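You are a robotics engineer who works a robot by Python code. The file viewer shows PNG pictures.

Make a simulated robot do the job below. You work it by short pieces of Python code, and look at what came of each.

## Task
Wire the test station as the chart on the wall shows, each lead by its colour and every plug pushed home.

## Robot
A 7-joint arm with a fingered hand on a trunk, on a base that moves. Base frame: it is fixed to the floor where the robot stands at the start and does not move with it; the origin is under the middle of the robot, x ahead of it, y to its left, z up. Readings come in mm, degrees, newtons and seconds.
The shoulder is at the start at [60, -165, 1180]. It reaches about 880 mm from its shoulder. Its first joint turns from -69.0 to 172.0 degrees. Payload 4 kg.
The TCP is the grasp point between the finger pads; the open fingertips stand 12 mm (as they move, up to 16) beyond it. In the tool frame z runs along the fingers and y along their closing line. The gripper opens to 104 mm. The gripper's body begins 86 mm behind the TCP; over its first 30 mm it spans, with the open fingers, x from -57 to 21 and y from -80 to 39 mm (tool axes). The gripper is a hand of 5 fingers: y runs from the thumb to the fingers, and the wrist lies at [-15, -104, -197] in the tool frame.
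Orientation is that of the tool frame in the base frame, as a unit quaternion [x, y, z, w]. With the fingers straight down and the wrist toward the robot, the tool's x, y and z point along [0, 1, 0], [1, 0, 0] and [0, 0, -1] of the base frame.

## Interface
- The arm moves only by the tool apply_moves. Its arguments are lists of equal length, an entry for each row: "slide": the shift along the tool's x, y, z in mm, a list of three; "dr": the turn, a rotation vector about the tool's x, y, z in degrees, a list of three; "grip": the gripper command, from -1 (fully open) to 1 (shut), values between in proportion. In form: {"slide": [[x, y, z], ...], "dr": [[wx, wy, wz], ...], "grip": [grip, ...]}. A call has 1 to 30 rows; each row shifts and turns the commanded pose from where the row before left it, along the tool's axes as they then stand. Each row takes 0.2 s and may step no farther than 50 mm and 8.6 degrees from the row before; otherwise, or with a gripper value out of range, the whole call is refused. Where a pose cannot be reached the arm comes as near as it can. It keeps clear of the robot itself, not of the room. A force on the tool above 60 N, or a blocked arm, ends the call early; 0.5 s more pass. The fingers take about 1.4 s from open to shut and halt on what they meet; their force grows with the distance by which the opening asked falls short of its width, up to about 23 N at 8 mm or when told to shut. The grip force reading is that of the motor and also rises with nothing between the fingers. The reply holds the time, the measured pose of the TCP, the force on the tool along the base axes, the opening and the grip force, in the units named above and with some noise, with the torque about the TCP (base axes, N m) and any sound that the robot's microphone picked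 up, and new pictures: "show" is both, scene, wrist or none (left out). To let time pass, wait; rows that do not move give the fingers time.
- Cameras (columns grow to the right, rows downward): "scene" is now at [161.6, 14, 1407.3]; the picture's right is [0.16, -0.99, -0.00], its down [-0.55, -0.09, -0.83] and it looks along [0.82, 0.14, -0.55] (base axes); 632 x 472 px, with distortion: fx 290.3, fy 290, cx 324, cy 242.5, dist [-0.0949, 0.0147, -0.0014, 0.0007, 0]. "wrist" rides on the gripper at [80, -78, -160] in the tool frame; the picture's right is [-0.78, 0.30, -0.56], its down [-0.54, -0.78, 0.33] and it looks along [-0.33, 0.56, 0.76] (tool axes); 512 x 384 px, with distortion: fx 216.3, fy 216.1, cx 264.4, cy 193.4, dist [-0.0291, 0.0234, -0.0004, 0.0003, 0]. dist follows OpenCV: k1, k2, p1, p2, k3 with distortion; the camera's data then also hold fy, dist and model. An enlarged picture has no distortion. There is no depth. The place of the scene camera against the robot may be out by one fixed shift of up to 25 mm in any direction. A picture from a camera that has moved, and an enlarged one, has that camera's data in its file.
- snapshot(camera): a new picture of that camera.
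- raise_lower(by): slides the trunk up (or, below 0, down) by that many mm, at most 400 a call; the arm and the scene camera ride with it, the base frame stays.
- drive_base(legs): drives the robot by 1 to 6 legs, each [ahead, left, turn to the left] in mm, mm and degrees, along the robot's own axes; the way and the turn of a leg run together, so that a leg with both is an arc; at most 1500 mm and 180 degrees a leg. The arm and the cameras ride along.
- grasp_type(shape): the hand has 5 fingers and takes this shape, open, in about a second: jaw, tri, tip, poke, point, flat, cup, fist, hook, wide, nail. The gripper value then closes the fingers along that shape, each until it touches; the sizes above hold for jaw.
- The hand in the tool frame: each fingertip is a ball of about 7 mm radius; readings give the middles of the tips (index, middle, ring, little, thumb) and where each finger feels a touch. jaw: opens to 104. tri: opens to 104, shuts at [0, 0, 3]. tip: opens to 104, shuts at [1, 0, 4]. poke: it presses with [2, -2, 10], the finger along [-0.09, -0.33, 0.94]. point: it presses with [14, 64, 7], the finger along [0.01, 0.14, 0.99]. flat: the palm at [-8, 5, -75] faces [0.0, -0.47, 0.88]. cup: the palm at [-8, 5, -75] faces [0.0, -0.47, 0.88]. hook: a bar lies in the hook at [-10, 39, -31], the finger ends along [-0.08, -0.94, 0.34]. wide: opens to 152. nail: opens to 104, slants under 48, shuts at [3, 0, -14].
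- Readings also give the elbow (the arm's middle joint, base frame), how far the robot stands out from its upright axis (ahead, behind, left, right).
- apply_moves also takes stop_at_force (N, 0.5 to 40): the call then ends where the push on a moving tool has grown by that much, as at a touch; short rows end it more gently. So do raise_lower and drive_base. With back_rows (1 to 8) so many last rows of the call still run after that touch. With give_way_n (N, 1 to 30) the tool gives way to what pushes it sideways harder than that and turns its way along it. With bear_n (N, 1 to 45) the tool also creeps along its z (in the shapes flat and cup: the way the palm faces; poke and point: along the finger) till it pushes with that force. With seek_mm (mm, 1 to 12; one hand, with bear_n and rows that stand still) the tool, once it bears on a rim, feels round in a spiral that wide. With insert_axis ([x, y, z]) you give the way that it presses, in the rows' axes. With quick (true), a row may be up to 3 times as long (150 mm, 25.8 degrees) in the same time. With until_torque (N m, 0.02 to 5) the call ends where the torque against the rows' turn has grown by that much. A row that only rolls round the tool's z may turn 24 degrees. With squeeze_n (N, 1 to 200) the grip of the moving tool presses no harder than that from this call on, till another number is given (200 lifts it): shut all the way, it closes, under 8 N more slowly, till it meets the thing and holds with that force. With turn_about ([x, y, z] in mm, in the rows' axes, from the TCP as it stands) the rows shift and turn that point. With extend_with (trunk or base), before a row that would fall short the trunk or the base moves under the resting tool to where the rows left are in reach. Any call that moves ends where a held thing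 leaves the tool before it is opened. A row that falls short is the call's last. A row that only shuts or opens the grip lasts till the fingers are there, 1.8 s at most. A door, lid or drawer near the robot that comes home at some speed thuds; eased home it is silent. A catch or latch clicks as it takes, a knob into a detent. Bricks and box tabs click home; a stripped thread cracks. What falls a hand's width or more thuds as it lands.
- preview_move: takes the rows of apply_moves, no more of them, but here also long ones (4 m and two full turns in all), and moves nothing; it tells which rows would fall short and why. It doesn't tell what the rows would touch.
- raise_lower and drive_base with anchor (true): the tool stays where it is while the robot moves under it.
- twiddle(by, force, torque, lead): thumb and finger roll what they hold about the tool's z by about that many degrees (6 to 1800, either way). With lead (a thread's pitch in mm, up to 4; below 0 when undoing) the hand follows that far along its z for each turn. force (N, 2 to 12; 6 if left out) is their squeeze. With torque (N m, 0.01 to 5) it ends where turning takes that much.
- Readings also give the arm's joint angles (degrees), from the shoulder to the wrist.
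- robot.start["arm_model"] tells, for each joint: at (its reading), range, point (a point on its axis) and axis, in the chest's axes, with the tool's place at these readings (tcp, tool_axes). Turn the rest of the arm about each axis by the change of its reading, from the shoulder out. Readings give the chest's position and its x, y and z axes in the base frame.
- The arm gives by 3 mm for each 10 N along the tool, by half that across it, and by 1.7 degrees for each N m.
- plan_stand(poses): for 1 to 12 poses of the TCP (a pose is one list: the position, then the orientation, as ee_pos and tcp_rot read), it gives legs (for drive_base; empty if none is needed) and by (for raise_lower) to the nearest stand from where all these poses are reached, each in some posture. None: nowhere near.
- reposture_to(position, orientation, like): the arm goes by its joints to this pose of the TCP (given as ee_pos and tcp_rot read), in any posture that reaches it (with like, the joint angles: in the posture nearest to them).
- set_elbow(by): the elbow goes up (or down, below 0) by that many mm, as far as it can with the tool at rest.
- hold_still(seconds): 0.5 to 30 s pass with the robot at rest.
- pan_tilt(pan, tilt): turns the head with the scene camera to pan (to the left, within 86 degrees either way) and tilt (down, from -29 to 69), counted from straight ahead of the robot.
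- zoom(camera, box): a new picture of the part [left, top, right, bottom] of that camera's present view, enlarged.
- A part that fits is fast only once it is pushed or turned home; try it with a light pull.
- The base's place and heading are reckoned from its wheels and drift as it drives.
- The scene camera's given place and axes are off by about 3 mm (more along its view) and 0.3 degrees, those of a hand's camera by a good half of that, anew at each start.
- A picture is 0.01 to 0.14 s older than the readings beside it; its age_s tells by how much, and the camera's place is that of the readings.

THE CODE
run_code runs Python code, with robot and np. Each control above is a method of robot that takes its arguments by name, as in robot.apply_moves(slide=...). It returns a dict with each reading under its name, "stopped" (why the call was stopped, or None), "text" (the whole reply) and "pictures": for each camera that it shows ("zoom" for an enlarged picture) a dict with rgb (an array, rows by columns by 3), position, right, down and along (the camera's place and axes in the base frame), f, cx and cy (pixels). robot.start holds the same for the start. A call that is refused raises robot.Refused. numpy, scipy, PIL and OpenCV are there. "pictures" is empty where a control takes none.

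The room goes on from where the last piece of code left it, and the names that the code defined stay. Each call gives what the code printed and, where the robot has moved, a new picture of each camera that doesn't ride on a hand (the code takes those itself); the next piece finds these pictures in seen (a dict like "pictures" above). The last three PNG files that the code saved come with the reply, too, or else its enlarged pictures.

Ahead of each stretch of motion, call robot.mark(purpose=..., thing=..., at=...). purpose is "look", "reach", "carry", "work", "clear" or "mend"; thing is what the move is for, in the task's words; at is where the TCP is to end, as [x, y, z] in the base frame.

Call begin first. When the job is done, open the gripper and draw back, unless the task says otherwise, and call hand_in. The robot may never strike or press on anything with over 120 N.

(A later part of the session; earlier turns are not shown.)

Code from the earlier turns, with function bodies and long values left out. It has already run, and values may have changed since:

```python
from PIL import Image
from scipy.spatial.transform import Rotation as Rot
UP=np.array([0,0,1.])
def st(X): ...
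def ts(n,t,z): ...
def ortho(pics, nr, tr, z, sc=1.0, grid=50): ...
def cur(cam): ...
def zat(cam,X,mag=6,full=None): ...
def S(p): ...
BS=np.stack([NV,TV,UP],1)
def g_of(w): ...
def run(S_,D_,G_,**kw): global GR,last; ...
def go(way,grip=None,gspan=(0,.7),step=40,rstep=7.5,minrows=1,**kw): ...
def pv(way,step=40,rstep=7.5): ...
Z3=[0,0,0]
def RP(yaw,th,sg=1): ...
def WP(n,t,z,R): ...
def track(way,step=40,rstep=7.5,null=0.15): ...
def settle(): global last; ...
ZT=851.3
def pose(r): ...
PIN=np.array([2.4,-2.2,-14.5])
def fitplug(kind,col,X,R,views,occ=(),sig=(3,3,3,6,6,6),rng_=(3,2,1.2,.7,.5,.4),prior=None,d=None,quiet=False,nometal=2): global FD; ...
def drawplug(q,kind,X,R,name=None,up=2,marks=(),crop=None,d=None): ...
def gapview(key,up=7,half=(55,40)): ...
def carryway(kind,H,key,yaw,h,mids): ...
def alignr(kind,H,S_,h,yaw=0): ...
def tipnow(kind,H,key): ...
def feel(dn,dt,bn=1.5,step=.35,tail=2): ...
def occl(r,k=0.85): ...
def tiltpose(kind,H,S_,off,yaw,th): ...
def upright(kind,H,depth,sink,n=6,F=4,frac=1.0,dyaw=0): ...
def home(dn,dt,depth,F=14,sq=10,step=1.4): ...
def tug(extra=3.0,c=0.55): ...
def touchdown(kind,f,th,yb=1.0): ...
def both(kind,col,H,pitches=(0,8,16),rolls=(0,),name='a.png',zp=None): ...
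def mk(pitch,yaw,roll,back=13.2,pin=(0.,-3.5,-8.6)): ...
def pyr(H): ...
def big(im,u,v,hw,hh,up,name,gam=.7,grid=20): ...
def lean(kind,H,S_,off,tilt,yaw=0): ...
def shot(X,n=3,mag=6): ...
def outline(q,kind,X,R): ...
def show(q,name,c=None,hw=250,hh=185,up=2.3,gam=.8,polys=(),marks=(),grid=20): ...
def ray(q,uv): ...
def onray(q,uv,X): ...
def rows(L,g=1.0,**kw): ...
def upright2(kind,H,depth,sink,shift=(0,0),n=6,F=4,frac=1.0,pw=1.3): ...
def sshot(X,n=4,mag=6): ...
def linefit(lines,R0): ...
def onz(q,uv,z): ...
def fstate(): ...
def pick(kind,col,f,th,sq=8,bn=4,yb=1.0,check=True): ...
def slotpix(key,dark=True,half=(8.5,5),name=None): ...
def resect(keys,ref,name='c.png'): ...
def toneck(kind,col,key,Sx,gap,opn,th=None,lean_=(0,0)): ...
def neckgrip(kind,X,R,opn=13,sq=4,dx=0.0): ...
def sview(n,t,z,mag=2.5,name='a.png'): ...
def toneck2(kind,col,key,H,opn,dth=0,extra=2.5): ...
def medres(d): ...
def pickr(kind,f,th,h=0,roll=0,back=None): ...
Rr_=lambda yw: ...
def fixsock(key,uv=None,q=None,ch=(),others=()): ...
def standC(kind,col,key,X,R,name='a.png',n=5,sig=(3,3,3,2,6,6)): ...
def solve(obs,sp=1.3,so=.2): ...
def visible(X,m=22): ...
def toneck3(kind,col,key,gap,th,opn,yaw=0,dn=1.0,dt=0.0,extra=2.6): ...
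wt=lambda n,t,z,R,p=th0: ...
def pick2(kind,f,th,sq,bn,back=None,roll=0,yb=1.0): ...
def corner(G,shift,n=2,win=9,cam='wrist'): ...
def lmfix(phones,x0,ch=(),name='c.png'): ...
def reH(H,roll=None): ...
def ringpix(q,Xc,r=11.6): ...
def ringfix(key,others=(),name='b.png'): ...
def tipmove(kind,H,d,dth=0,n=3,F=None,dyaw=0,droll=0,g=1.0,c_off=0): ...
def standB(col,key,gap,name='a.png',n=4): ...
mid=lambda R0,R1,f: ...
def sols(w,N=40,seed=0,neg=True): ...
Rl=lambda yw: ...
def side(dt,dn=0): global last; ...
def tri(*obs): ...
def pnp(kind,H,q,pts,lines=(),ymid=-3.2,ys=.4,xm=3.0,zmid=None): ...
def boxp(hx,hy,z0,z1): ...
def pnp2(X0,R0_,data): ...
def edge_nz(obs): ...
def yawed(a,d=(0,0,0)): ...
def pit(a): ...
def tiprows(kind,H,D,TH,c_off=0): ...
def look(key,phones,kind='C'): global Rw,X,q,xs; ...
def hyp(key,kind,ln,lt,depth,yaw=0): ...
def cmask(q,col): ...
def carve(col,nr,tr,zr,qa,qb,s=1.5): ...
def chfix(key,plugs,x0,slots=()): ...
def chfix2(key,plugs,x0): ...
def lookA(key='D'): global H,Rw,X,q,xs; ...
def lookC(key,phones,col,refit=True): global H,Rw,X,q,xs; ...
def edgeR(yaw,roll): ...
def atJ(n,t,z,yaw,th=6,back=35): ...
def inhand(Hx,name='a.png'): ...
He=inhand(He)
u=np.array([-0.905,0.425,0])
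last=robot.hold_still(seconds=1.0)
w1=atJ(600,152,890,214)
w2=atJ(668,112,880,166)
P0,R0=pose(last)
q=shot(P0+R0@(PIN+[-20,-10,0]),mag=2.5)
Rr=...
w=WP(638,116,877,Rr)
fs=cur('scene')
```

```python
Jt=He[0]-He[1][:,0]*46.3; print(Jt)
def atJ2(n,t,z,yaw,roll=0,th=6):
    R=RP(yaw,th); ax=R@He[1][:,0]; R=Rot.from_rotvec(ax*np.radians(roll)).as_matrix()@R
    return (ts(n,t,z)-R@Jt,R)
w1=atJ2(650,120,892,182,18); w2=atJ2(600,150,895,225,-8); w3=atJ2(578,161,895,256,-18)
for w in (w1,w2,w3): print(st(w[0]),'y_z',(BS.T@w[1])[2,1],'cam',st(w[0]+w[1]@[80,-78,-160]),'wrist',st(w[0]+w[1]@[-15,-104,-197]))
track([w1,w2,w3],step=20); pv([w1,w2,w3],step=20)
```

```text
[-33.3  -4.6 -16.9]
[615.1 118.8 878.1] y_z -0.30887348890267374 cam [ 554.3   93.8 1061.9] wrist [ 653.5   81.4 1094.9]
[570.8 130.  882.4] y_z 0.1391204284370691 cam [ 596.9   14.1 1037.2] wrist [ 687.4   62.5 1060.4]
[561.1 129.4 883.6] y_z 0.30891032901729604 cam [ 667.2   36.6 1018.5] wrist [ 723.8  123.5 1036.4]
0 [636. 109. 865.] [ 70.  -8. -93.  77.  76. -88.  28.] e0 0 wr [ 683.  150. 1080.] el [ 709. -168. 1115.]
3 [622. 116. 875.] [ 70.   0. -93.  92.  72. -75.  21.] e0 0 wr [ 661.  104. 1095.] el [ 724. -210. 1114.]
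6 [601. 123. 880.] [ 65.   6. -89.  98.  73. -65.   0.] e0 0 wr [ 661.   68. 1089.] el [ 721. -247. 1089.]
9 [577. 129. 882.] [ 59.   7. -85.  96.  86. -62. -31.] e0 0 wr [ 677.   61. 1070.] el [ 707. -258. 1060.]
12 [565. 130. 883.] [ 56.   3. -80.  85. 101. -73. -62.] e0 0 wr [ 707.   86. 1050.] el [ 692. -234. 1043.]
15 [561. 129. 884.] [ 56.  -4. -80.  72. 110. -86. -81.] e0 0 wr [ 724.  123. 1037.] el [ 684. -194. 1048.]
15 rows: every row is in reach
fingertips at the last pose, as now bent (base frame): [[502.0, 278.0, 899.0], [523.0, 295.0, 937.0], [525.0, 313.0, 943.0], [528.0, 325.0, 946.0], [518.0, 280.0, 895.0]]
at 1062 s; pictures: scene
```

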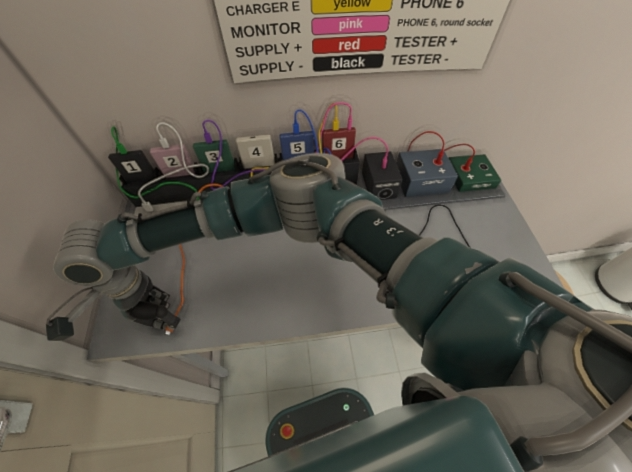

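```python
robot.mark(purpose='mend',thing='orange lead: bend the kink back',at=w3[0].tolist())
go([w1,w2,w3],step=20); last=robot.hold_still(seconds=1.0); fstate()
P0,R0=pose(last); print('J',st(P0+R0@Jt))
q=shot(P0+R0@(PIN+[-30,-30,0]),mag=1.8); show(q,'a.png',grid=0)
sview(640,140,890,mag=3,name='b.png')
```

```text
t 1065.6 tcp [560.6 128.9 883.9] F [ 0.1  0.4 -0.3] w 3.0 ff 7.4 q [60, -4, -85, 73, 114, -83, -81] stopped None
   | touch: [[4.0, 1.3, -13.8], -, -, -, [2.7, -6.0, -14.4]]
   | joints allow a turn about the tool's z of: [220.0, -60.0]
   rows 15 err [-0.5 -0.5  0.3] [ 0.1 -0.1 -0. ]
['mean force: [0.33, -0.05, -0.06]'] touch [[3.4, 1.7, -14.4], [2.6, -6.1, -15.3]] tips [4.5, 5.8, -13.7] [2.5, -11.0, -15.4] w 3.0 ff 7.1
J [577.4 160.4 895. ]
at 1067 s; pictures: scene, a.png, b.png
```

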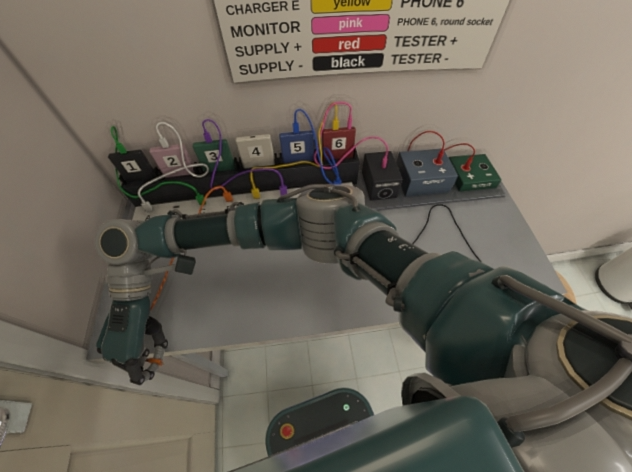

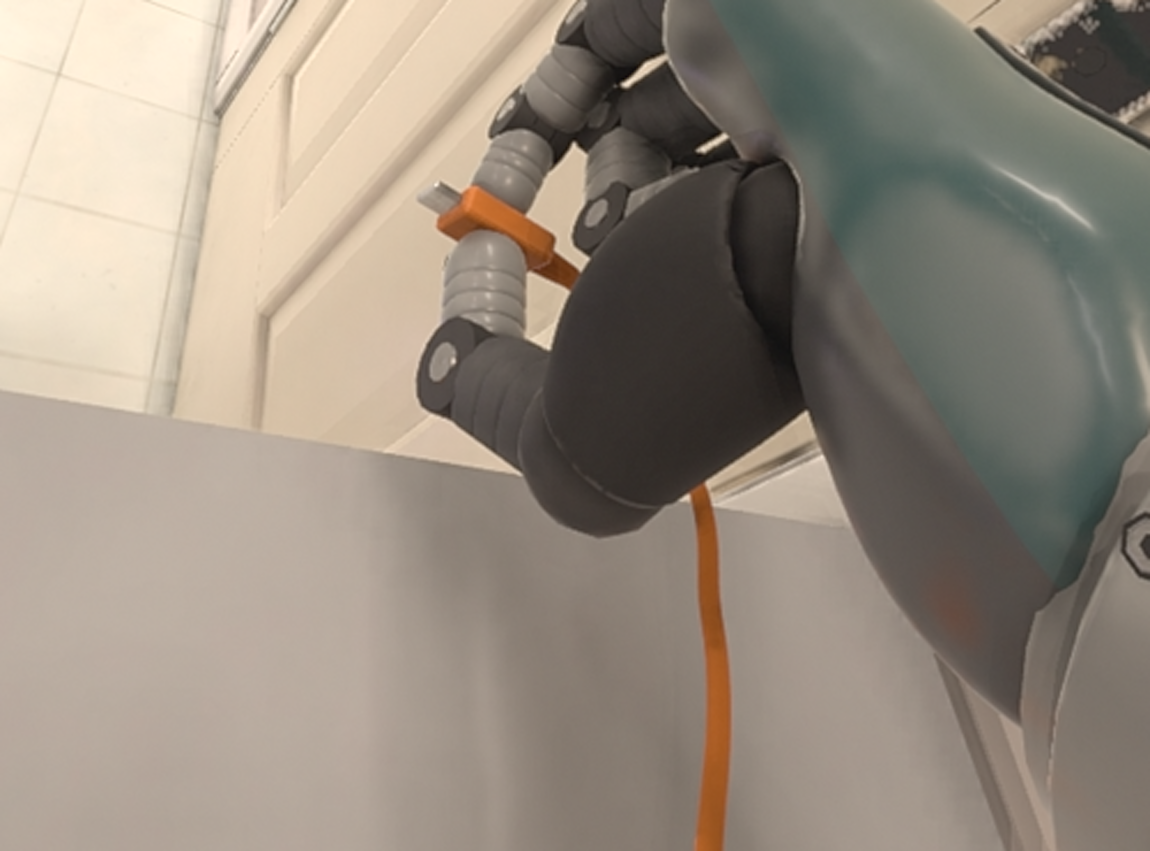

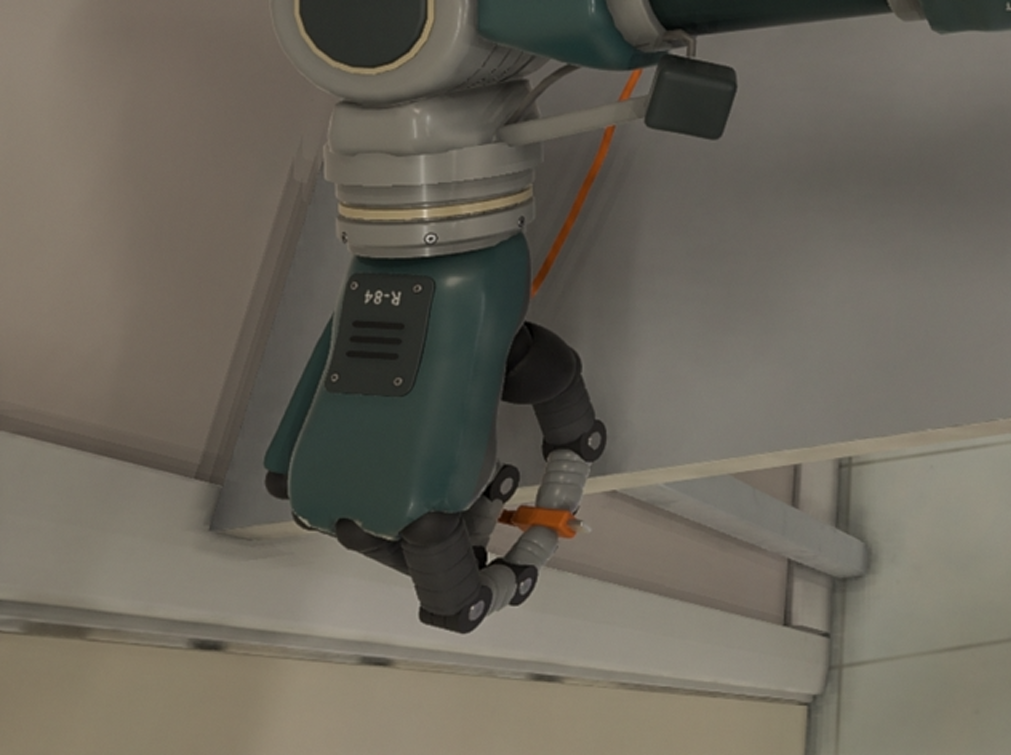

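```python
rows([u*2.3]*4,stop_at_force=1.5); last=robot.hold_still(seconds=1.0); fstate()
P0,R0=pose(last); print('J',st(P0+R0@Jt))
Rr=RP(166,4)@Rot.from_euler('x',44,degrees=True).as_matrix(); w=WP(640,112,877,Rr)
w1=atJ2(600,150,893,240,-12); w2=atJ2(655,118,886,190,12)
robot.mark(purpose='mend',thing='orange lead, small plug: lay it flat',at=w[0].tolist())
go([w1,w2,w],step=20); settle(); fstate()
sview(690,110,870,mag=3.5,name='b.png')
fs=cur('scene'); Image.fromarray(ortho([S(fs),S(zat('scene',ts(680,110,868),3.5,fs)),S(zat('scene',ts(780,110,860),3.5,fs))],(600,900),(0,220),866,3,grid=20)).save('a.png')
```

```text
t 1067.8 tcp [552.8 133.1 881.6] F [-0.   0.3 -0.2] w 3.0 ff 6.8 q [59, -4, -85, 73, 114, -82, -80] stopped None
   | touch: [[3.5, 0.5, -14.2], -, -, -, [2.9, -6.1, -15.0]]
   | joints allow a turn about the tool's z of: [210.0, -60.0]
['mean force: [0.16, -0.32, -0.02]'] touch [[3.9, 0.6, -14.3], [3.5, -6.1, -14.6]] tips [4.5, 5.8, -13.7] [2.5, -11.0, -15.4] w 3.0 ff 7.5
J [569.2 164.9 893.1]
t 1072.3 tcp [640.2 104.7 865.6] F [ 0.4 -0.9 -0.3] w 2.9 ff 6.7 q [70, -9, -94, 75, 78, -89, 21] stopped None
   | touch: [[2.6, 1.5, -13.0], -, -, -, [3.4, -5.9, -14.7]]
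   | joints allow a turn about the tool's z of: [60.0, -60.0]
   rows 15 err [0.7 1.3 0.7] [0.2 0.1 0.5]
['mean force: [-0.52, -0.12, -0.04]'] touch [[3.5, 1.0, -13.7], [2.6, -5.3, -14.8]] tips [4.5, 5.8, -13.7] [3.7, -11.2, -15.5] w 3.0 ff 6.2
at 1073 s; pictures: scene, b.png, a.png
```

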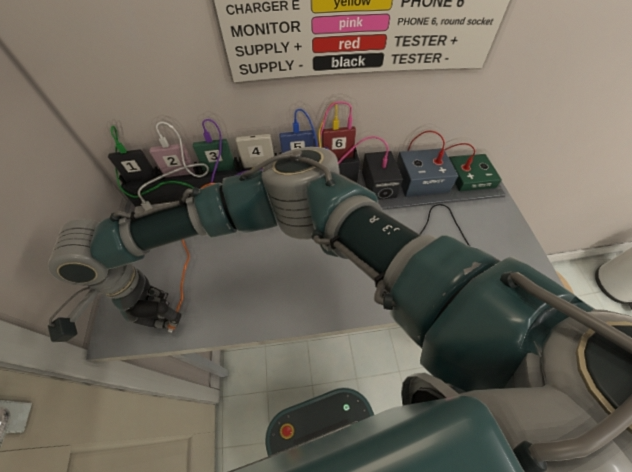

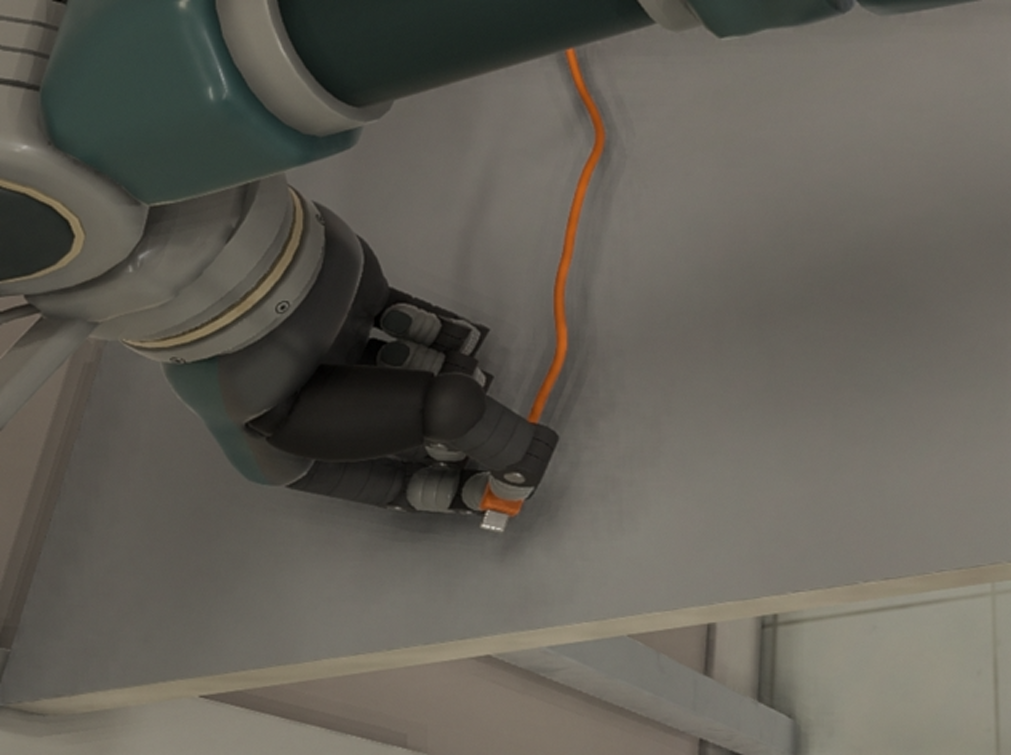

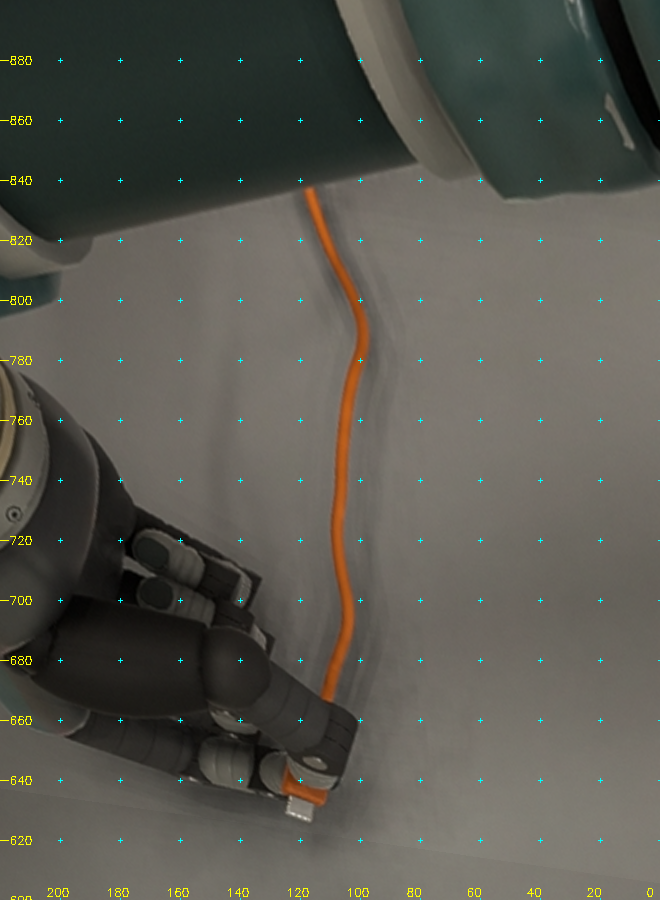

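```python
rows([(0,0,-3)]*2+[(0,0,-1.6)]*8,stop_at_force=1.8); fstate()
P0,R0=pose(last); print('pin',st(P0+R0@PIN),'plug centre',st(P0+R0@(He[0]-He[1][:,0]*10)))
q=shot(P0+R0@(PIN+[-5,0,0]),mag=4); show(q,'a.png',grid=0)
```

```text
t 1074.1 tcp [639.8 103.4 859.6] F [-0.9  1.1  0.5] w 3.0 ff 7.6 q [70, -9, -94, 75, 77, -89, 21] stopped stopped in row 4: the force on the tool changed by as much as was asked; the commanded pose now lies on the row's line, as far along as the tool got
   | touch: [[2.9, 1.1, -13.0], -, -, -, [3.3, -6.5, -14.5]]
   | joints allow a turn about the tool's z of: [60.0, -60.0]
   | stopped in row 4: the force on the tool changed by as much as was asked; the commanded pose now lies on the row's line, as far along as the tool got
[] touch [[2.9, 1.1, -13.0], [3.3, -6.5, -14.5]] tips [4.5, 5.8, -13.7] [3.7, -11.2, -15.5] w 3.0 ff 7.6
pin [640.3 111.9 871.7] plug centre [639.4 110.4 872.6]
at 1074 s; pictures: scene, a.png
```

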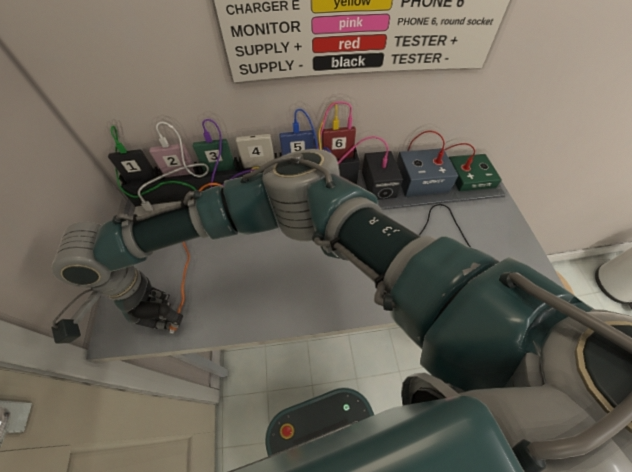

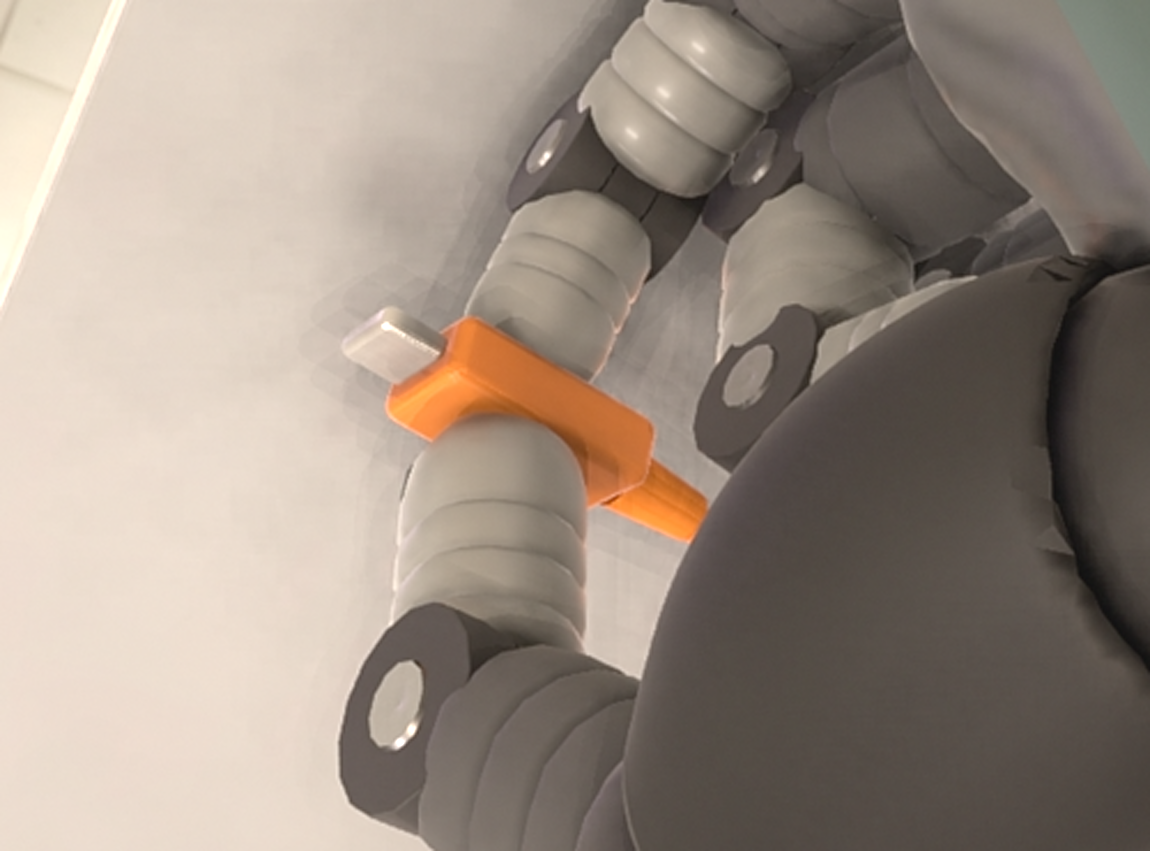

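```python
last=robot.hold_still(seconds=1.0); fstate(); print(last['text'])
P0,R0=pose(last)
q=shot(P0+R0@(PIN+[0,22,-10]),mag=4); show(q,'a.png',grid=0)
q=sshot(P0+R0@(PIN+[0,15,-10]),mag=6); show(q,'b.png',grid=0)
```

```text
['mean force: [-0.7, -0.14, 1.72]'] touch [[2.7, 0.7, -12.4], [3.1, -6.0, -15.3]] tips [4.5, 5.8, -13.7] [3.7, -11.2, -15.5] w 3.0 ff 7.2
clock: 1075.1
ee_pos: [585.5, 277.7, 861.9]
tcp_rot: [-0.036, 0.927, -0.372, -0.024]
ft_force: [-0.3, -1.1, 2.5]
mean force: [-0.7, -0.14, 1.72]
ft_torque: [0.01, 0.01, 0.0]
gripper_width: 3.0
finger_force: 7.2
shape: nail
fingertips: [[4.5, 5.8, -13.7], [-8.1, -3.1, -57.9], [-24.9, -4.0, -65.8], [-37.5, -6.0, -71.4], [3.7, -11.2, -15.5]]
touch: [[2.7, 0.7, -12.4], -, -, -, [3.1, -6.0, -15.3]]
joint angles: [69.9, -9.0, -94.3, 75.1, 77.1, -88.8, 20.8]
elbow: [722.2, 41.0, 1113.2]
trunk travel left (down, up): [-725.0, 185.0]
robot x, y, heading: [357.7, -54.9, 28.4]
stands out: [460.0, 240.0, 267.0, 240.0]
chest position: [355.7, -54.2, 1230.8]
chest axes: [[0.8799, 0.4752, -0.0024], [-0.4752, 0.8799, 0.0001], [0.0022, 0.0011, 1.0]]
head pan, tilt: [-20.1, 58.0]
at 1075 s; pictures: scene, a.png, b.png
```

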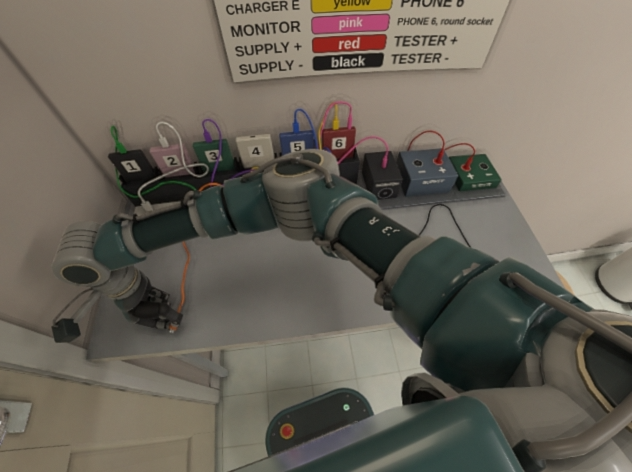

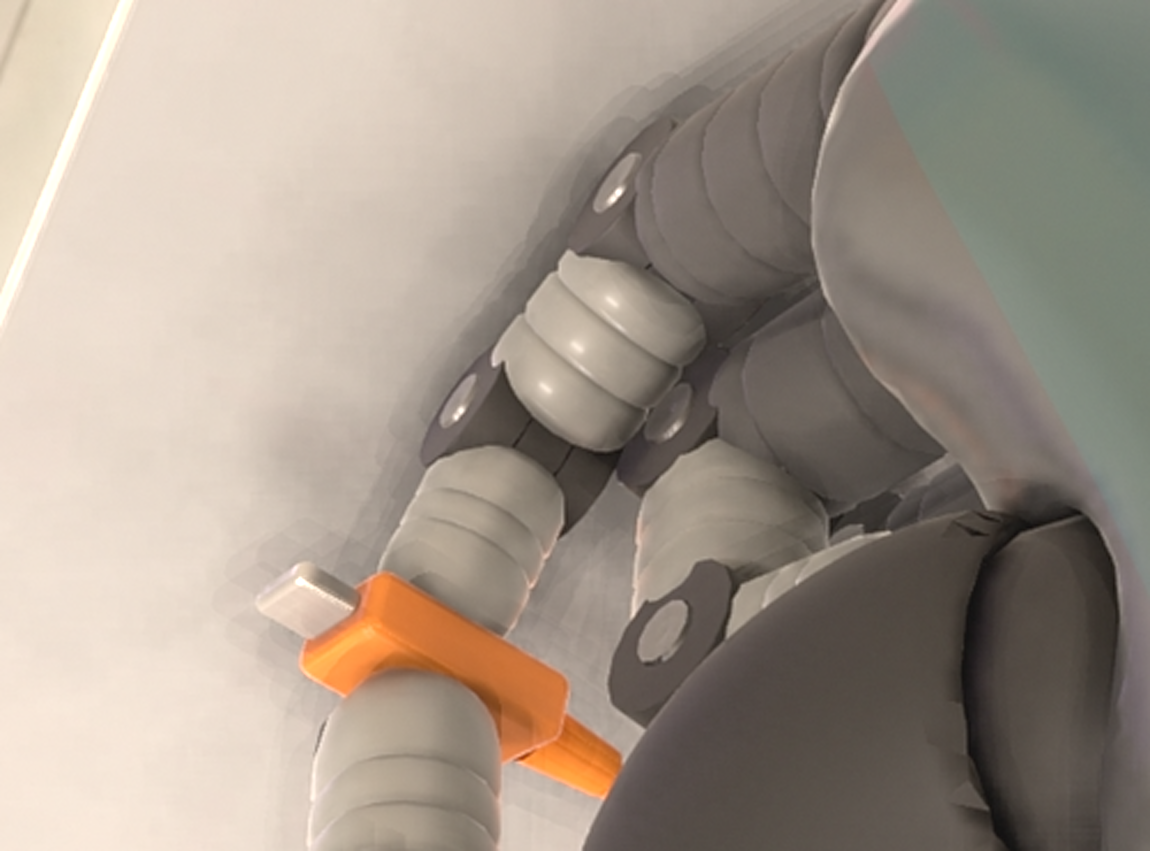

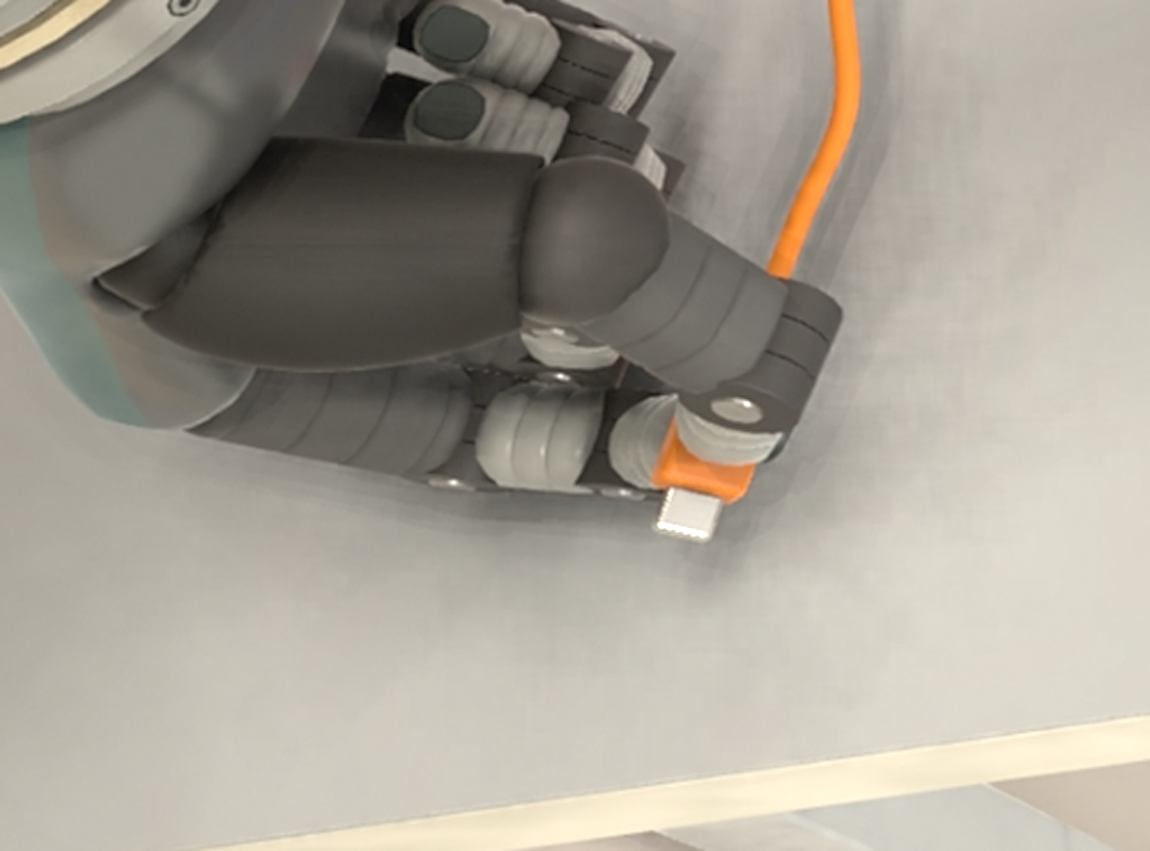

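```python
run([np.array([0,-4.5,-1.]),np.array([0,-3.,-1.]),Z3],[Z3]*3,[g_of(19)]*3); settle()
P0,R0=pose(last)
q=shot(P0+R0@(PIN+[0,5,8]),mag=4); show(q,'a.png',grid=0)
q=sshot(ts(650,105,858),mag=5); show(q,'b.png',grid=0)
```

```text
t 1076.1 tcp [641.4 100.  866.9] F [-0.1  0.4 -0.1] w 17.9 ff 0.1 q [70, -8, -94, 77, 77, -90, 22] stopped None
   | joints allow a turn about the tool's z of: [60.0, -70.0]
at 1077 s; pictures: scene, a.png, b.png
```

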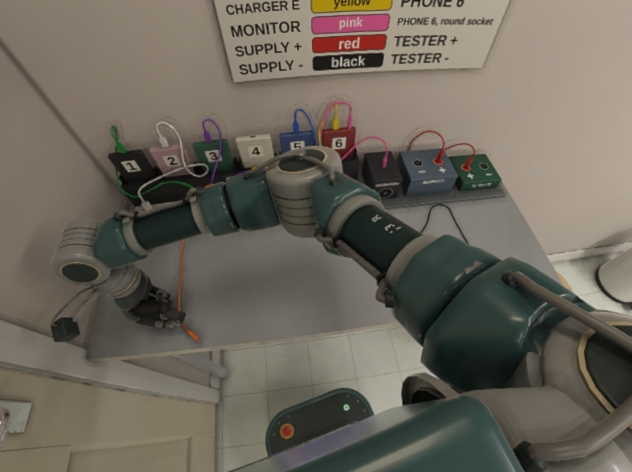

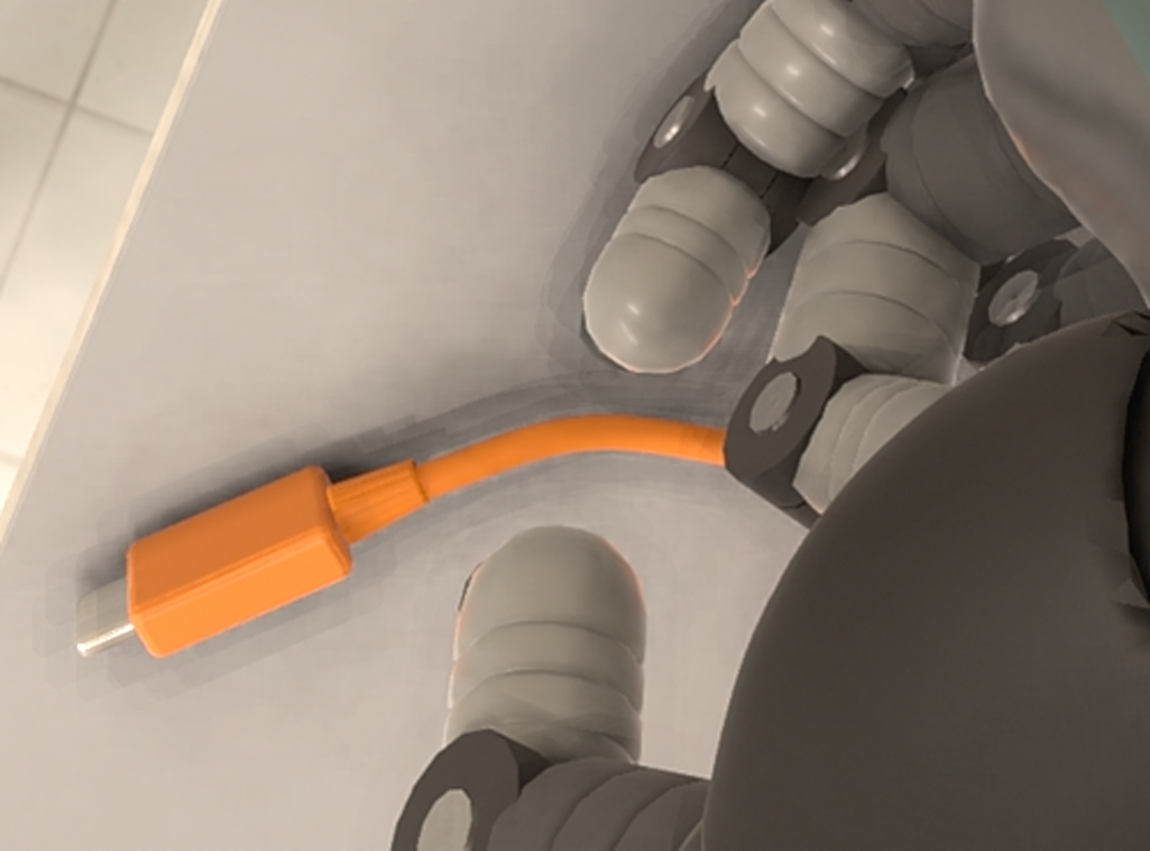

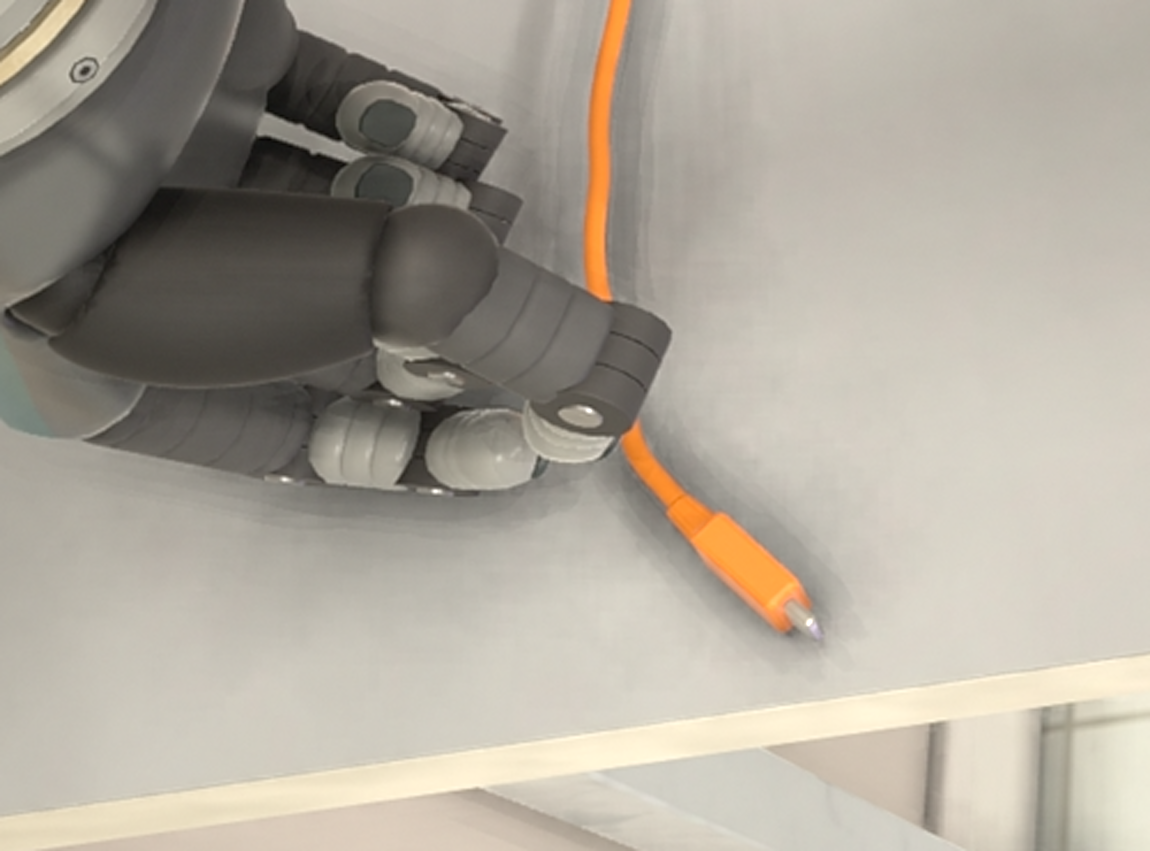

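```python
q1=sshot(ts(620,88,858),mag=6); q2=shot(ts(620,88,858),mag=5)
best=[]
for rl in (60,75,90,105,120):
    X0=ts(604,77,ZT+6.2); R0_=edgeR(212,rl)
    X,R=fitplug('C','orange',X0,R0_,[q1,q2],occl(last),sig=(5,5,5,10,8,10),rng_=(6,4,3,2,1.2,.7,.5,.4))
    A=BS.T@R; print(rl,st(X),'yaw %.1f pitch %.1f'%(np.degrees(np.arctan2(A[1,0],A[0,0]))%360,np.degrees(np.arcsin(A[2,0]))),'roll %.1f'%np.degrees(np.arctan2(-A[2,1],-A[2,2]))); best.append((X,R))
X,R=best[2]
Image.fromarray(np.hstack([drawplug(q,'C',X,R,up=2.2,crop=(640,640)) for q in (q1,q2)])).save('a.png')
fs=cur('scene'); Image.fromarray(ortho([S(fs),S(zat('scene',ts(660,100,855),3.5,fs)),S(zat('scene',ts(780,110,855),3.5,fs))],(580,880),(0,220),855,3,grid=20)).save('b.png')
```

```text
fit d [ -1.5  -6.4   6.3  18.5 -12.6  -4.8] n 224 med 0.36 px
60 [609.9  70.5 859.9] yaw 225.4 pitch 0.1 roll 78.6
fit d [ -1.5  -4.5   7.7   3.6 -13.1  -3.1] n 224 med 0.34 px
75 [609.9  70.5 859.9] yaw 225.4 pitch 0.1 roll 78.7
fit d [ -1.5  -2.4   8.6 -11.3 -13.3  -1.4] n 224 med 0.35 px
90 [609.9  70.5 859.9] yaw 225.4 pitch 0.1 roll 78.7
fit d [ -1.5  -0.1   9.  -26.1 -13.5   0.3] n 225 med 0.35 px
105 [609.9  70.5 859.9] yaw 225.4 pitch 0.1 roll 78.7
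fit d [ -1.9   7.1   8.4  33.8 -10.6   7.9] n 162 med 0.36 px
120 [611.4  68.9 855.6] yaw 224.8 pitch 2.3 roll 153.7
at 1077 s; pictures: a.png, b.png
```

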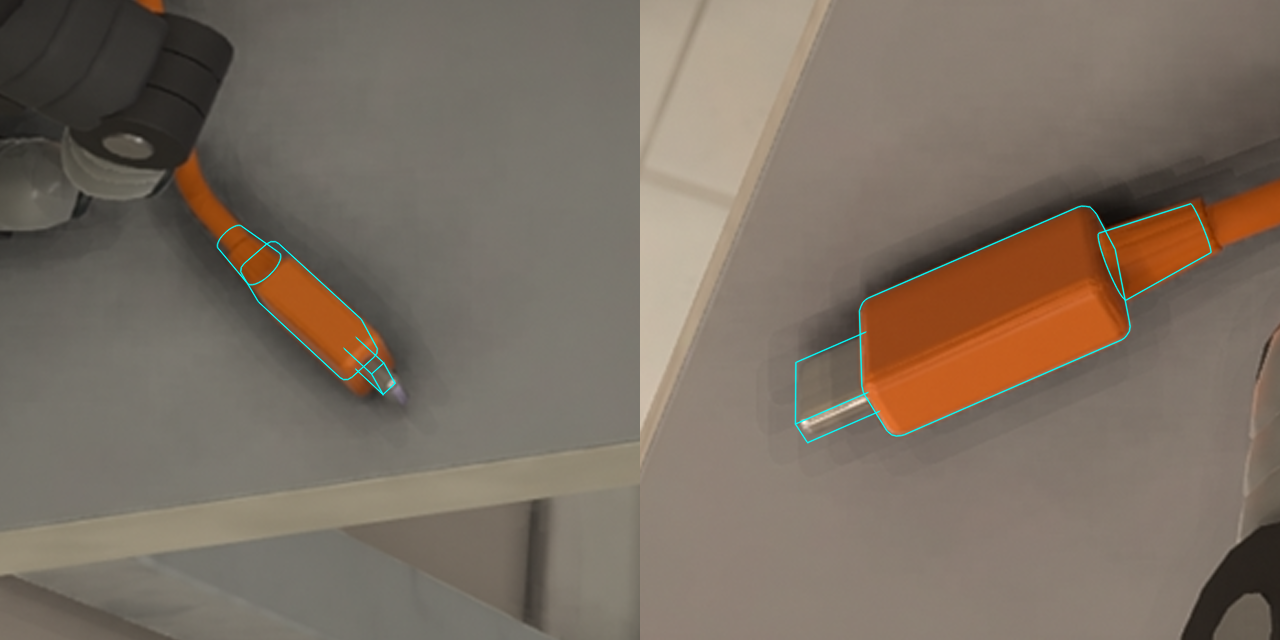

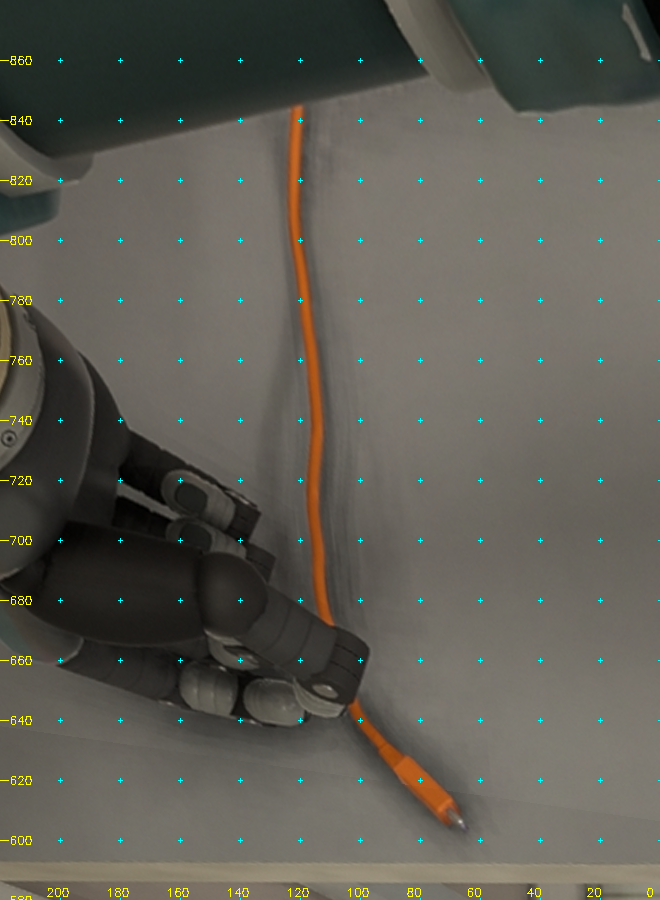

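```python
f=(609.0,69.7,225.4)
P0,R0=pose(last); wh=pickr('C',f,6,14,0,11.5)
wl=WP(634,98,888,mid(R0,wh[1],.3))
pv([wl,wh])
robot.mark(purpose='mend',thing='orange lead, small plug (kinked cord)',at=wh[0].tolist())
go([wl,wh],grip=g_of(21),step=20); settle()
X0=ts(609,69.7,ZT+6.6); R0_=edgeR(225.4,79); c=X0-R0_[:,0]*8
vs=[shot(c)]
X,R=fitplug('C','orange',X0,R0_,vs,occl(last),sig=(3,.5,3,4,6,2))
drawplug(vs[0],'C',X,R,'a.png',up=2.5,crop=(1000,800))
A=BS.T@R; print(st(X),np.degrees(np.arctan2(A[1,0],A[0,0]))%360,A.round(2))
fs=cur('scene'); Image.fromarray(ortho([S(fs),S(zat('scene',ts(660,100,855),3.5,fs)),S(zat('scene',ts(780,110,855),3.5,fs))],(580,880),(0,220),855,3,grid=20)).save('b.png')
```

```text
10 rows: every row is in reach
fingertips at the last pose, as now bent (base frame): [[553.0, 254.0, 872.0], [578.0, 259.0, 904.0], [588.0, 272.0, 911.0], [595.0, 282.0, 916.0], [582.0, 239.0, 874.0]]
t 1079.3 tcp [614.1  79.6 857.4] F [ 0.4  1.2 -0.3] w 19.1 ff 0.1 q [59, 12, -84, 95, 90, -68, -46] stopped None
   | joints allow a turn about the tool's z of: [120.0, -140.0]
   rows 10 err [-2.  -0.5 -0.6] [-0.2  0.1 -0. ]
fit d [0.1 0.  1.  2.  0.4 0.5] n 85 med 0.45 px
[609.6  68.9 857.7] 224.94966027490057 [[-0.7 -0.1  0.7]
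 [-0.7  0.1 -0.7]
 [-0.  -1.  -0.2]]
at 1080 s; pictures: scene, a.png, b.png
```

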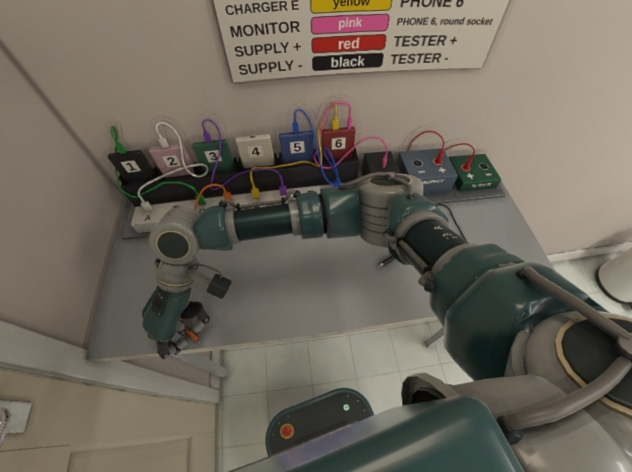

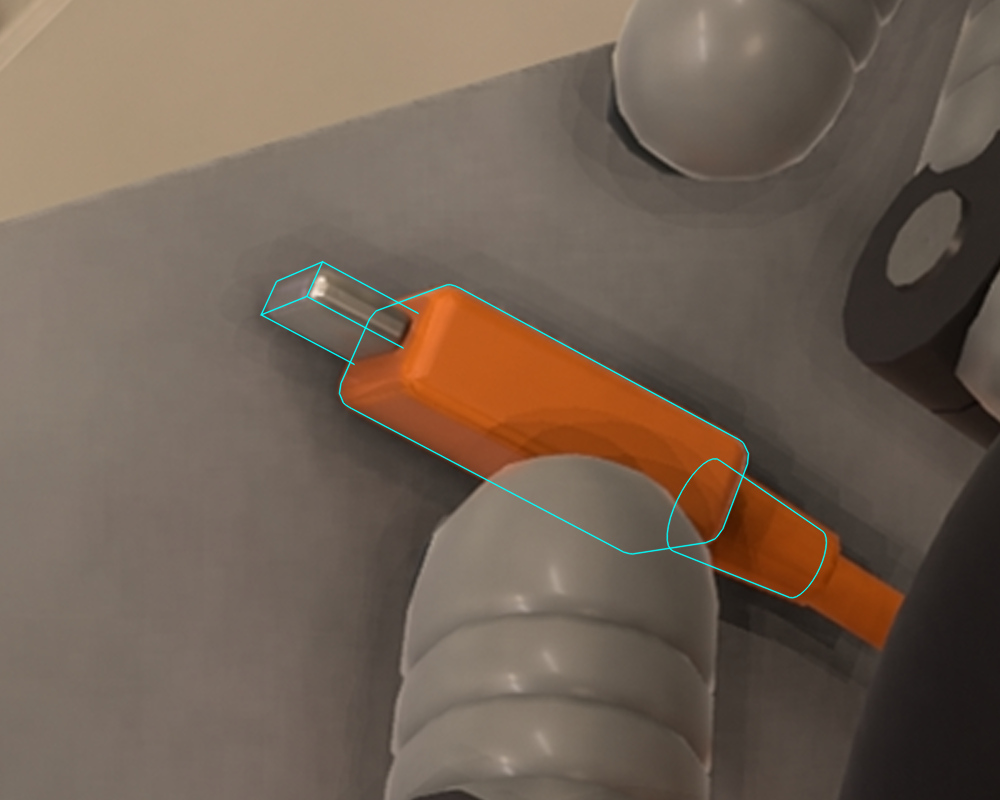

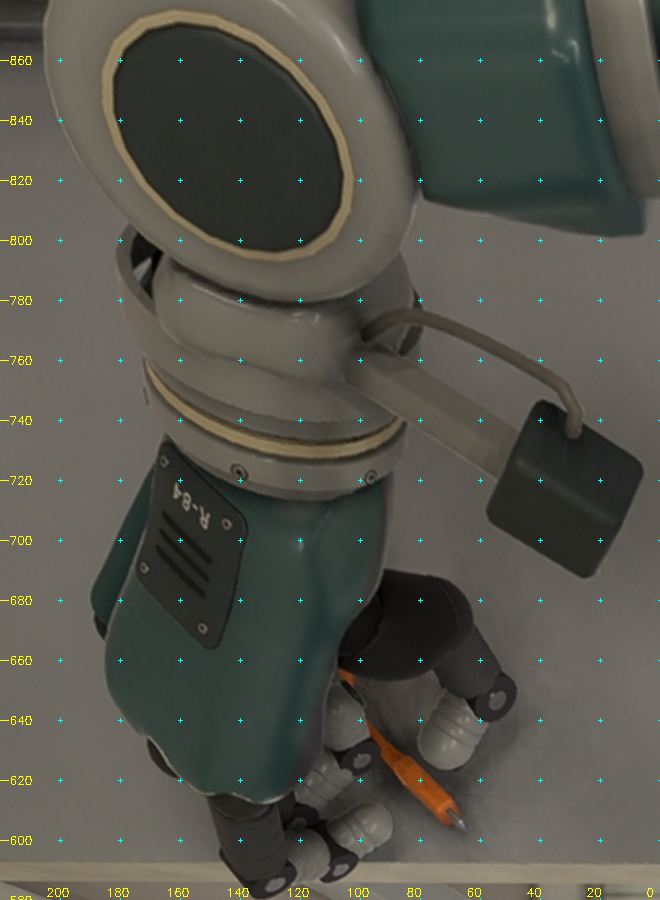

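```python
f=(609.6,69.2,225.0)
ok=pick2('C',f,6,7,2.3,back=11.0,yb=0)
He=inhand(He); print(He[0],He[1].round(2)); Jt=He[0]-He[1][:,0]*46.3
ly=165.; uu=np.array([np.cos(np.radians(ly)),np.sin(np.radians(ly))]); Jp=lambda d:(912+uu[0]*d,4+uu[1]*d)
P0,R0=pose(last)
w1=(P0+UP*14,R0); w2=atJ2(615,95,890,175,5); w3=atJ2(*Jp(345),895,128,12); w4=atJ2(*Jp(371),895,106,15)
for w in (w2,w3,w4): print(st(w[0]),'y_z',(BS.T@w[1])[2,1],'cam',st(w[0]+w[1]@[80,-78,-160]),'wrist',st(w[0]+w[1]@[-15,-104,-197]))
track([w1,w2,w3,w4],step=20); pv([w1,w2,w3,w4],step=20)
```

```text
t 1080.6 tcp [616.9  78.4 850.6] F [-0.7  0.3  1. ] w 19.1 ff 0.0 q [58, 12, -85, 94, 89, -68, -47] stopped None
   | joints allow a turn about the tool's z of: [190.0, -140.0]
   rows 1 err [ 0.5 -0.7  1.6] [-0.3 -0.1  0.2]
t 1082.2 tcp [616.   78.4 841.7] F [ 0.3  0.2 -0.1] w 20.4 ff 0.0 q [57, 12, -85, 93, 89, -67, -47] stopped stopped in row 6: the force on the tool changed by as much as was asked; the commanded pose now lies on the row's line, as far along as the tool got
   | touch: [[2.4, 18.9, -7.1], -, -, -, -]
   | joints allow a turn about the tool's z of: [130.0, -140.0]
   | stopped in row 6: the force on the tool changed by as much as was asked; the commanded pose now lies on the row's line, as far along as the tool got
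touch after descent [[2.4, 18.9, -7.1], None, None, None, None] pin [617.   76.3 856.4]
t 1083.7 tcp [616.8  78.7 841.2] F [-0.   0.2  2. ] w 4.4 ff 6.7 q [57, 12, -85, 93, 89, -67, -47] stopped None
   | mean force: [-0.25, 0.44, 1.55]
   | touch: [[3.0, 2.5, -11.5], -, -, -, [1.0, -5.5, -13.1]]
   | joints allow a turn about the tool's z of: [130.0, -140.0]
['mean force: [-0.25, 0.44, 1.55]'] touch [[3.0, 2.5, -11.5], [1.0, -5.5, -13.1]] tips [4.0, 7.1, -14.6] [2.7, -12.1, -16.0] w 4.4 ff 6.7
fit d [ 0.3 -1.   0.2  2.5 -2.3 -0.5] n 59 med 0.83 px
front [611.2  67.6 856.7] yaw 226.2 pitch 2.3 J [643.3 101.  854.9]
[ 13.3  -3.9 -14.2] [[ 1.  -0.1 -0. ]
 [-0.  -0.1 -1. ]
 [ 0.1  1.  -0.1]]
[580.8  99.5 875.9] y_z -0.0870809534038688 cam [ 512.5   41.9 1049.4] wrist [ 608.5   10.2 1078.6]
[557.3 120.2 880.7] y_z -0.20774395264216328 cam [ 485.2  144.2 1060.5] wrist [ 530.7   55.  1092.6]
[543.  132.8 880.7] y_z -0.2586159769258125 cam [ 494.1  184.8 1062.3] wrist [ 504.7   85.5 1095.5]
0 [617.  79. 841.] [ 57.  12. -84.  93.  89. -68. -48.] e0 0 wr [ 716.   30. 1036.] el [ 704. -290. 1048.]
3 [611.  82. 866.] [ 57.  15. -83. 101.  80. -64. -27.] e0 0 wr [ 693.   15. 1062.] el [ 706. -305. 1051.]
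6 [590.  94. 874.] [ 54.  14. -84. 111.  58. -65.  10.] e0 0 wr [ 636.    8. 1075.] el [ 698. -305. 1039.]
9 [574. 105. 878.] [ 51.  10. -84. 115.  40. -76.  40.] e0 0 wr [ 586.   17. 1083.] el [ 684. -282. 1020.]
12 [563. 115. 880.] [ 51.   4. -87. 115.  31. -90.  67.] e0 0 wr [ 547.   39. 1090.] el [ 676. -245. 1017.]
15 [550. 127. 881.] [  53.   -4.  -91.  111.   31. -101.   94.] e0 0 wr [ 515.   71. 1094.] el [ 672. -201. 1028.]
17 [543. 133. 881.] [  57.   -7.  -94.  109.   36. -103.  107.] e0 0 wr [ 504.   85. 1096.] el [ 677. -180. 1045.]
17 rows: every row is in reach
fingertips at the last pose, as now bent (base frame): [[491.0, 287.0, 894.0], [499.0, 272.0, 930.0], [506.0, 257.0, 937.0], [513.0, 248.0, 943.0], [477.0, 276.0, 901.0]]
at 1084 s; pictures: scene, a.png
```

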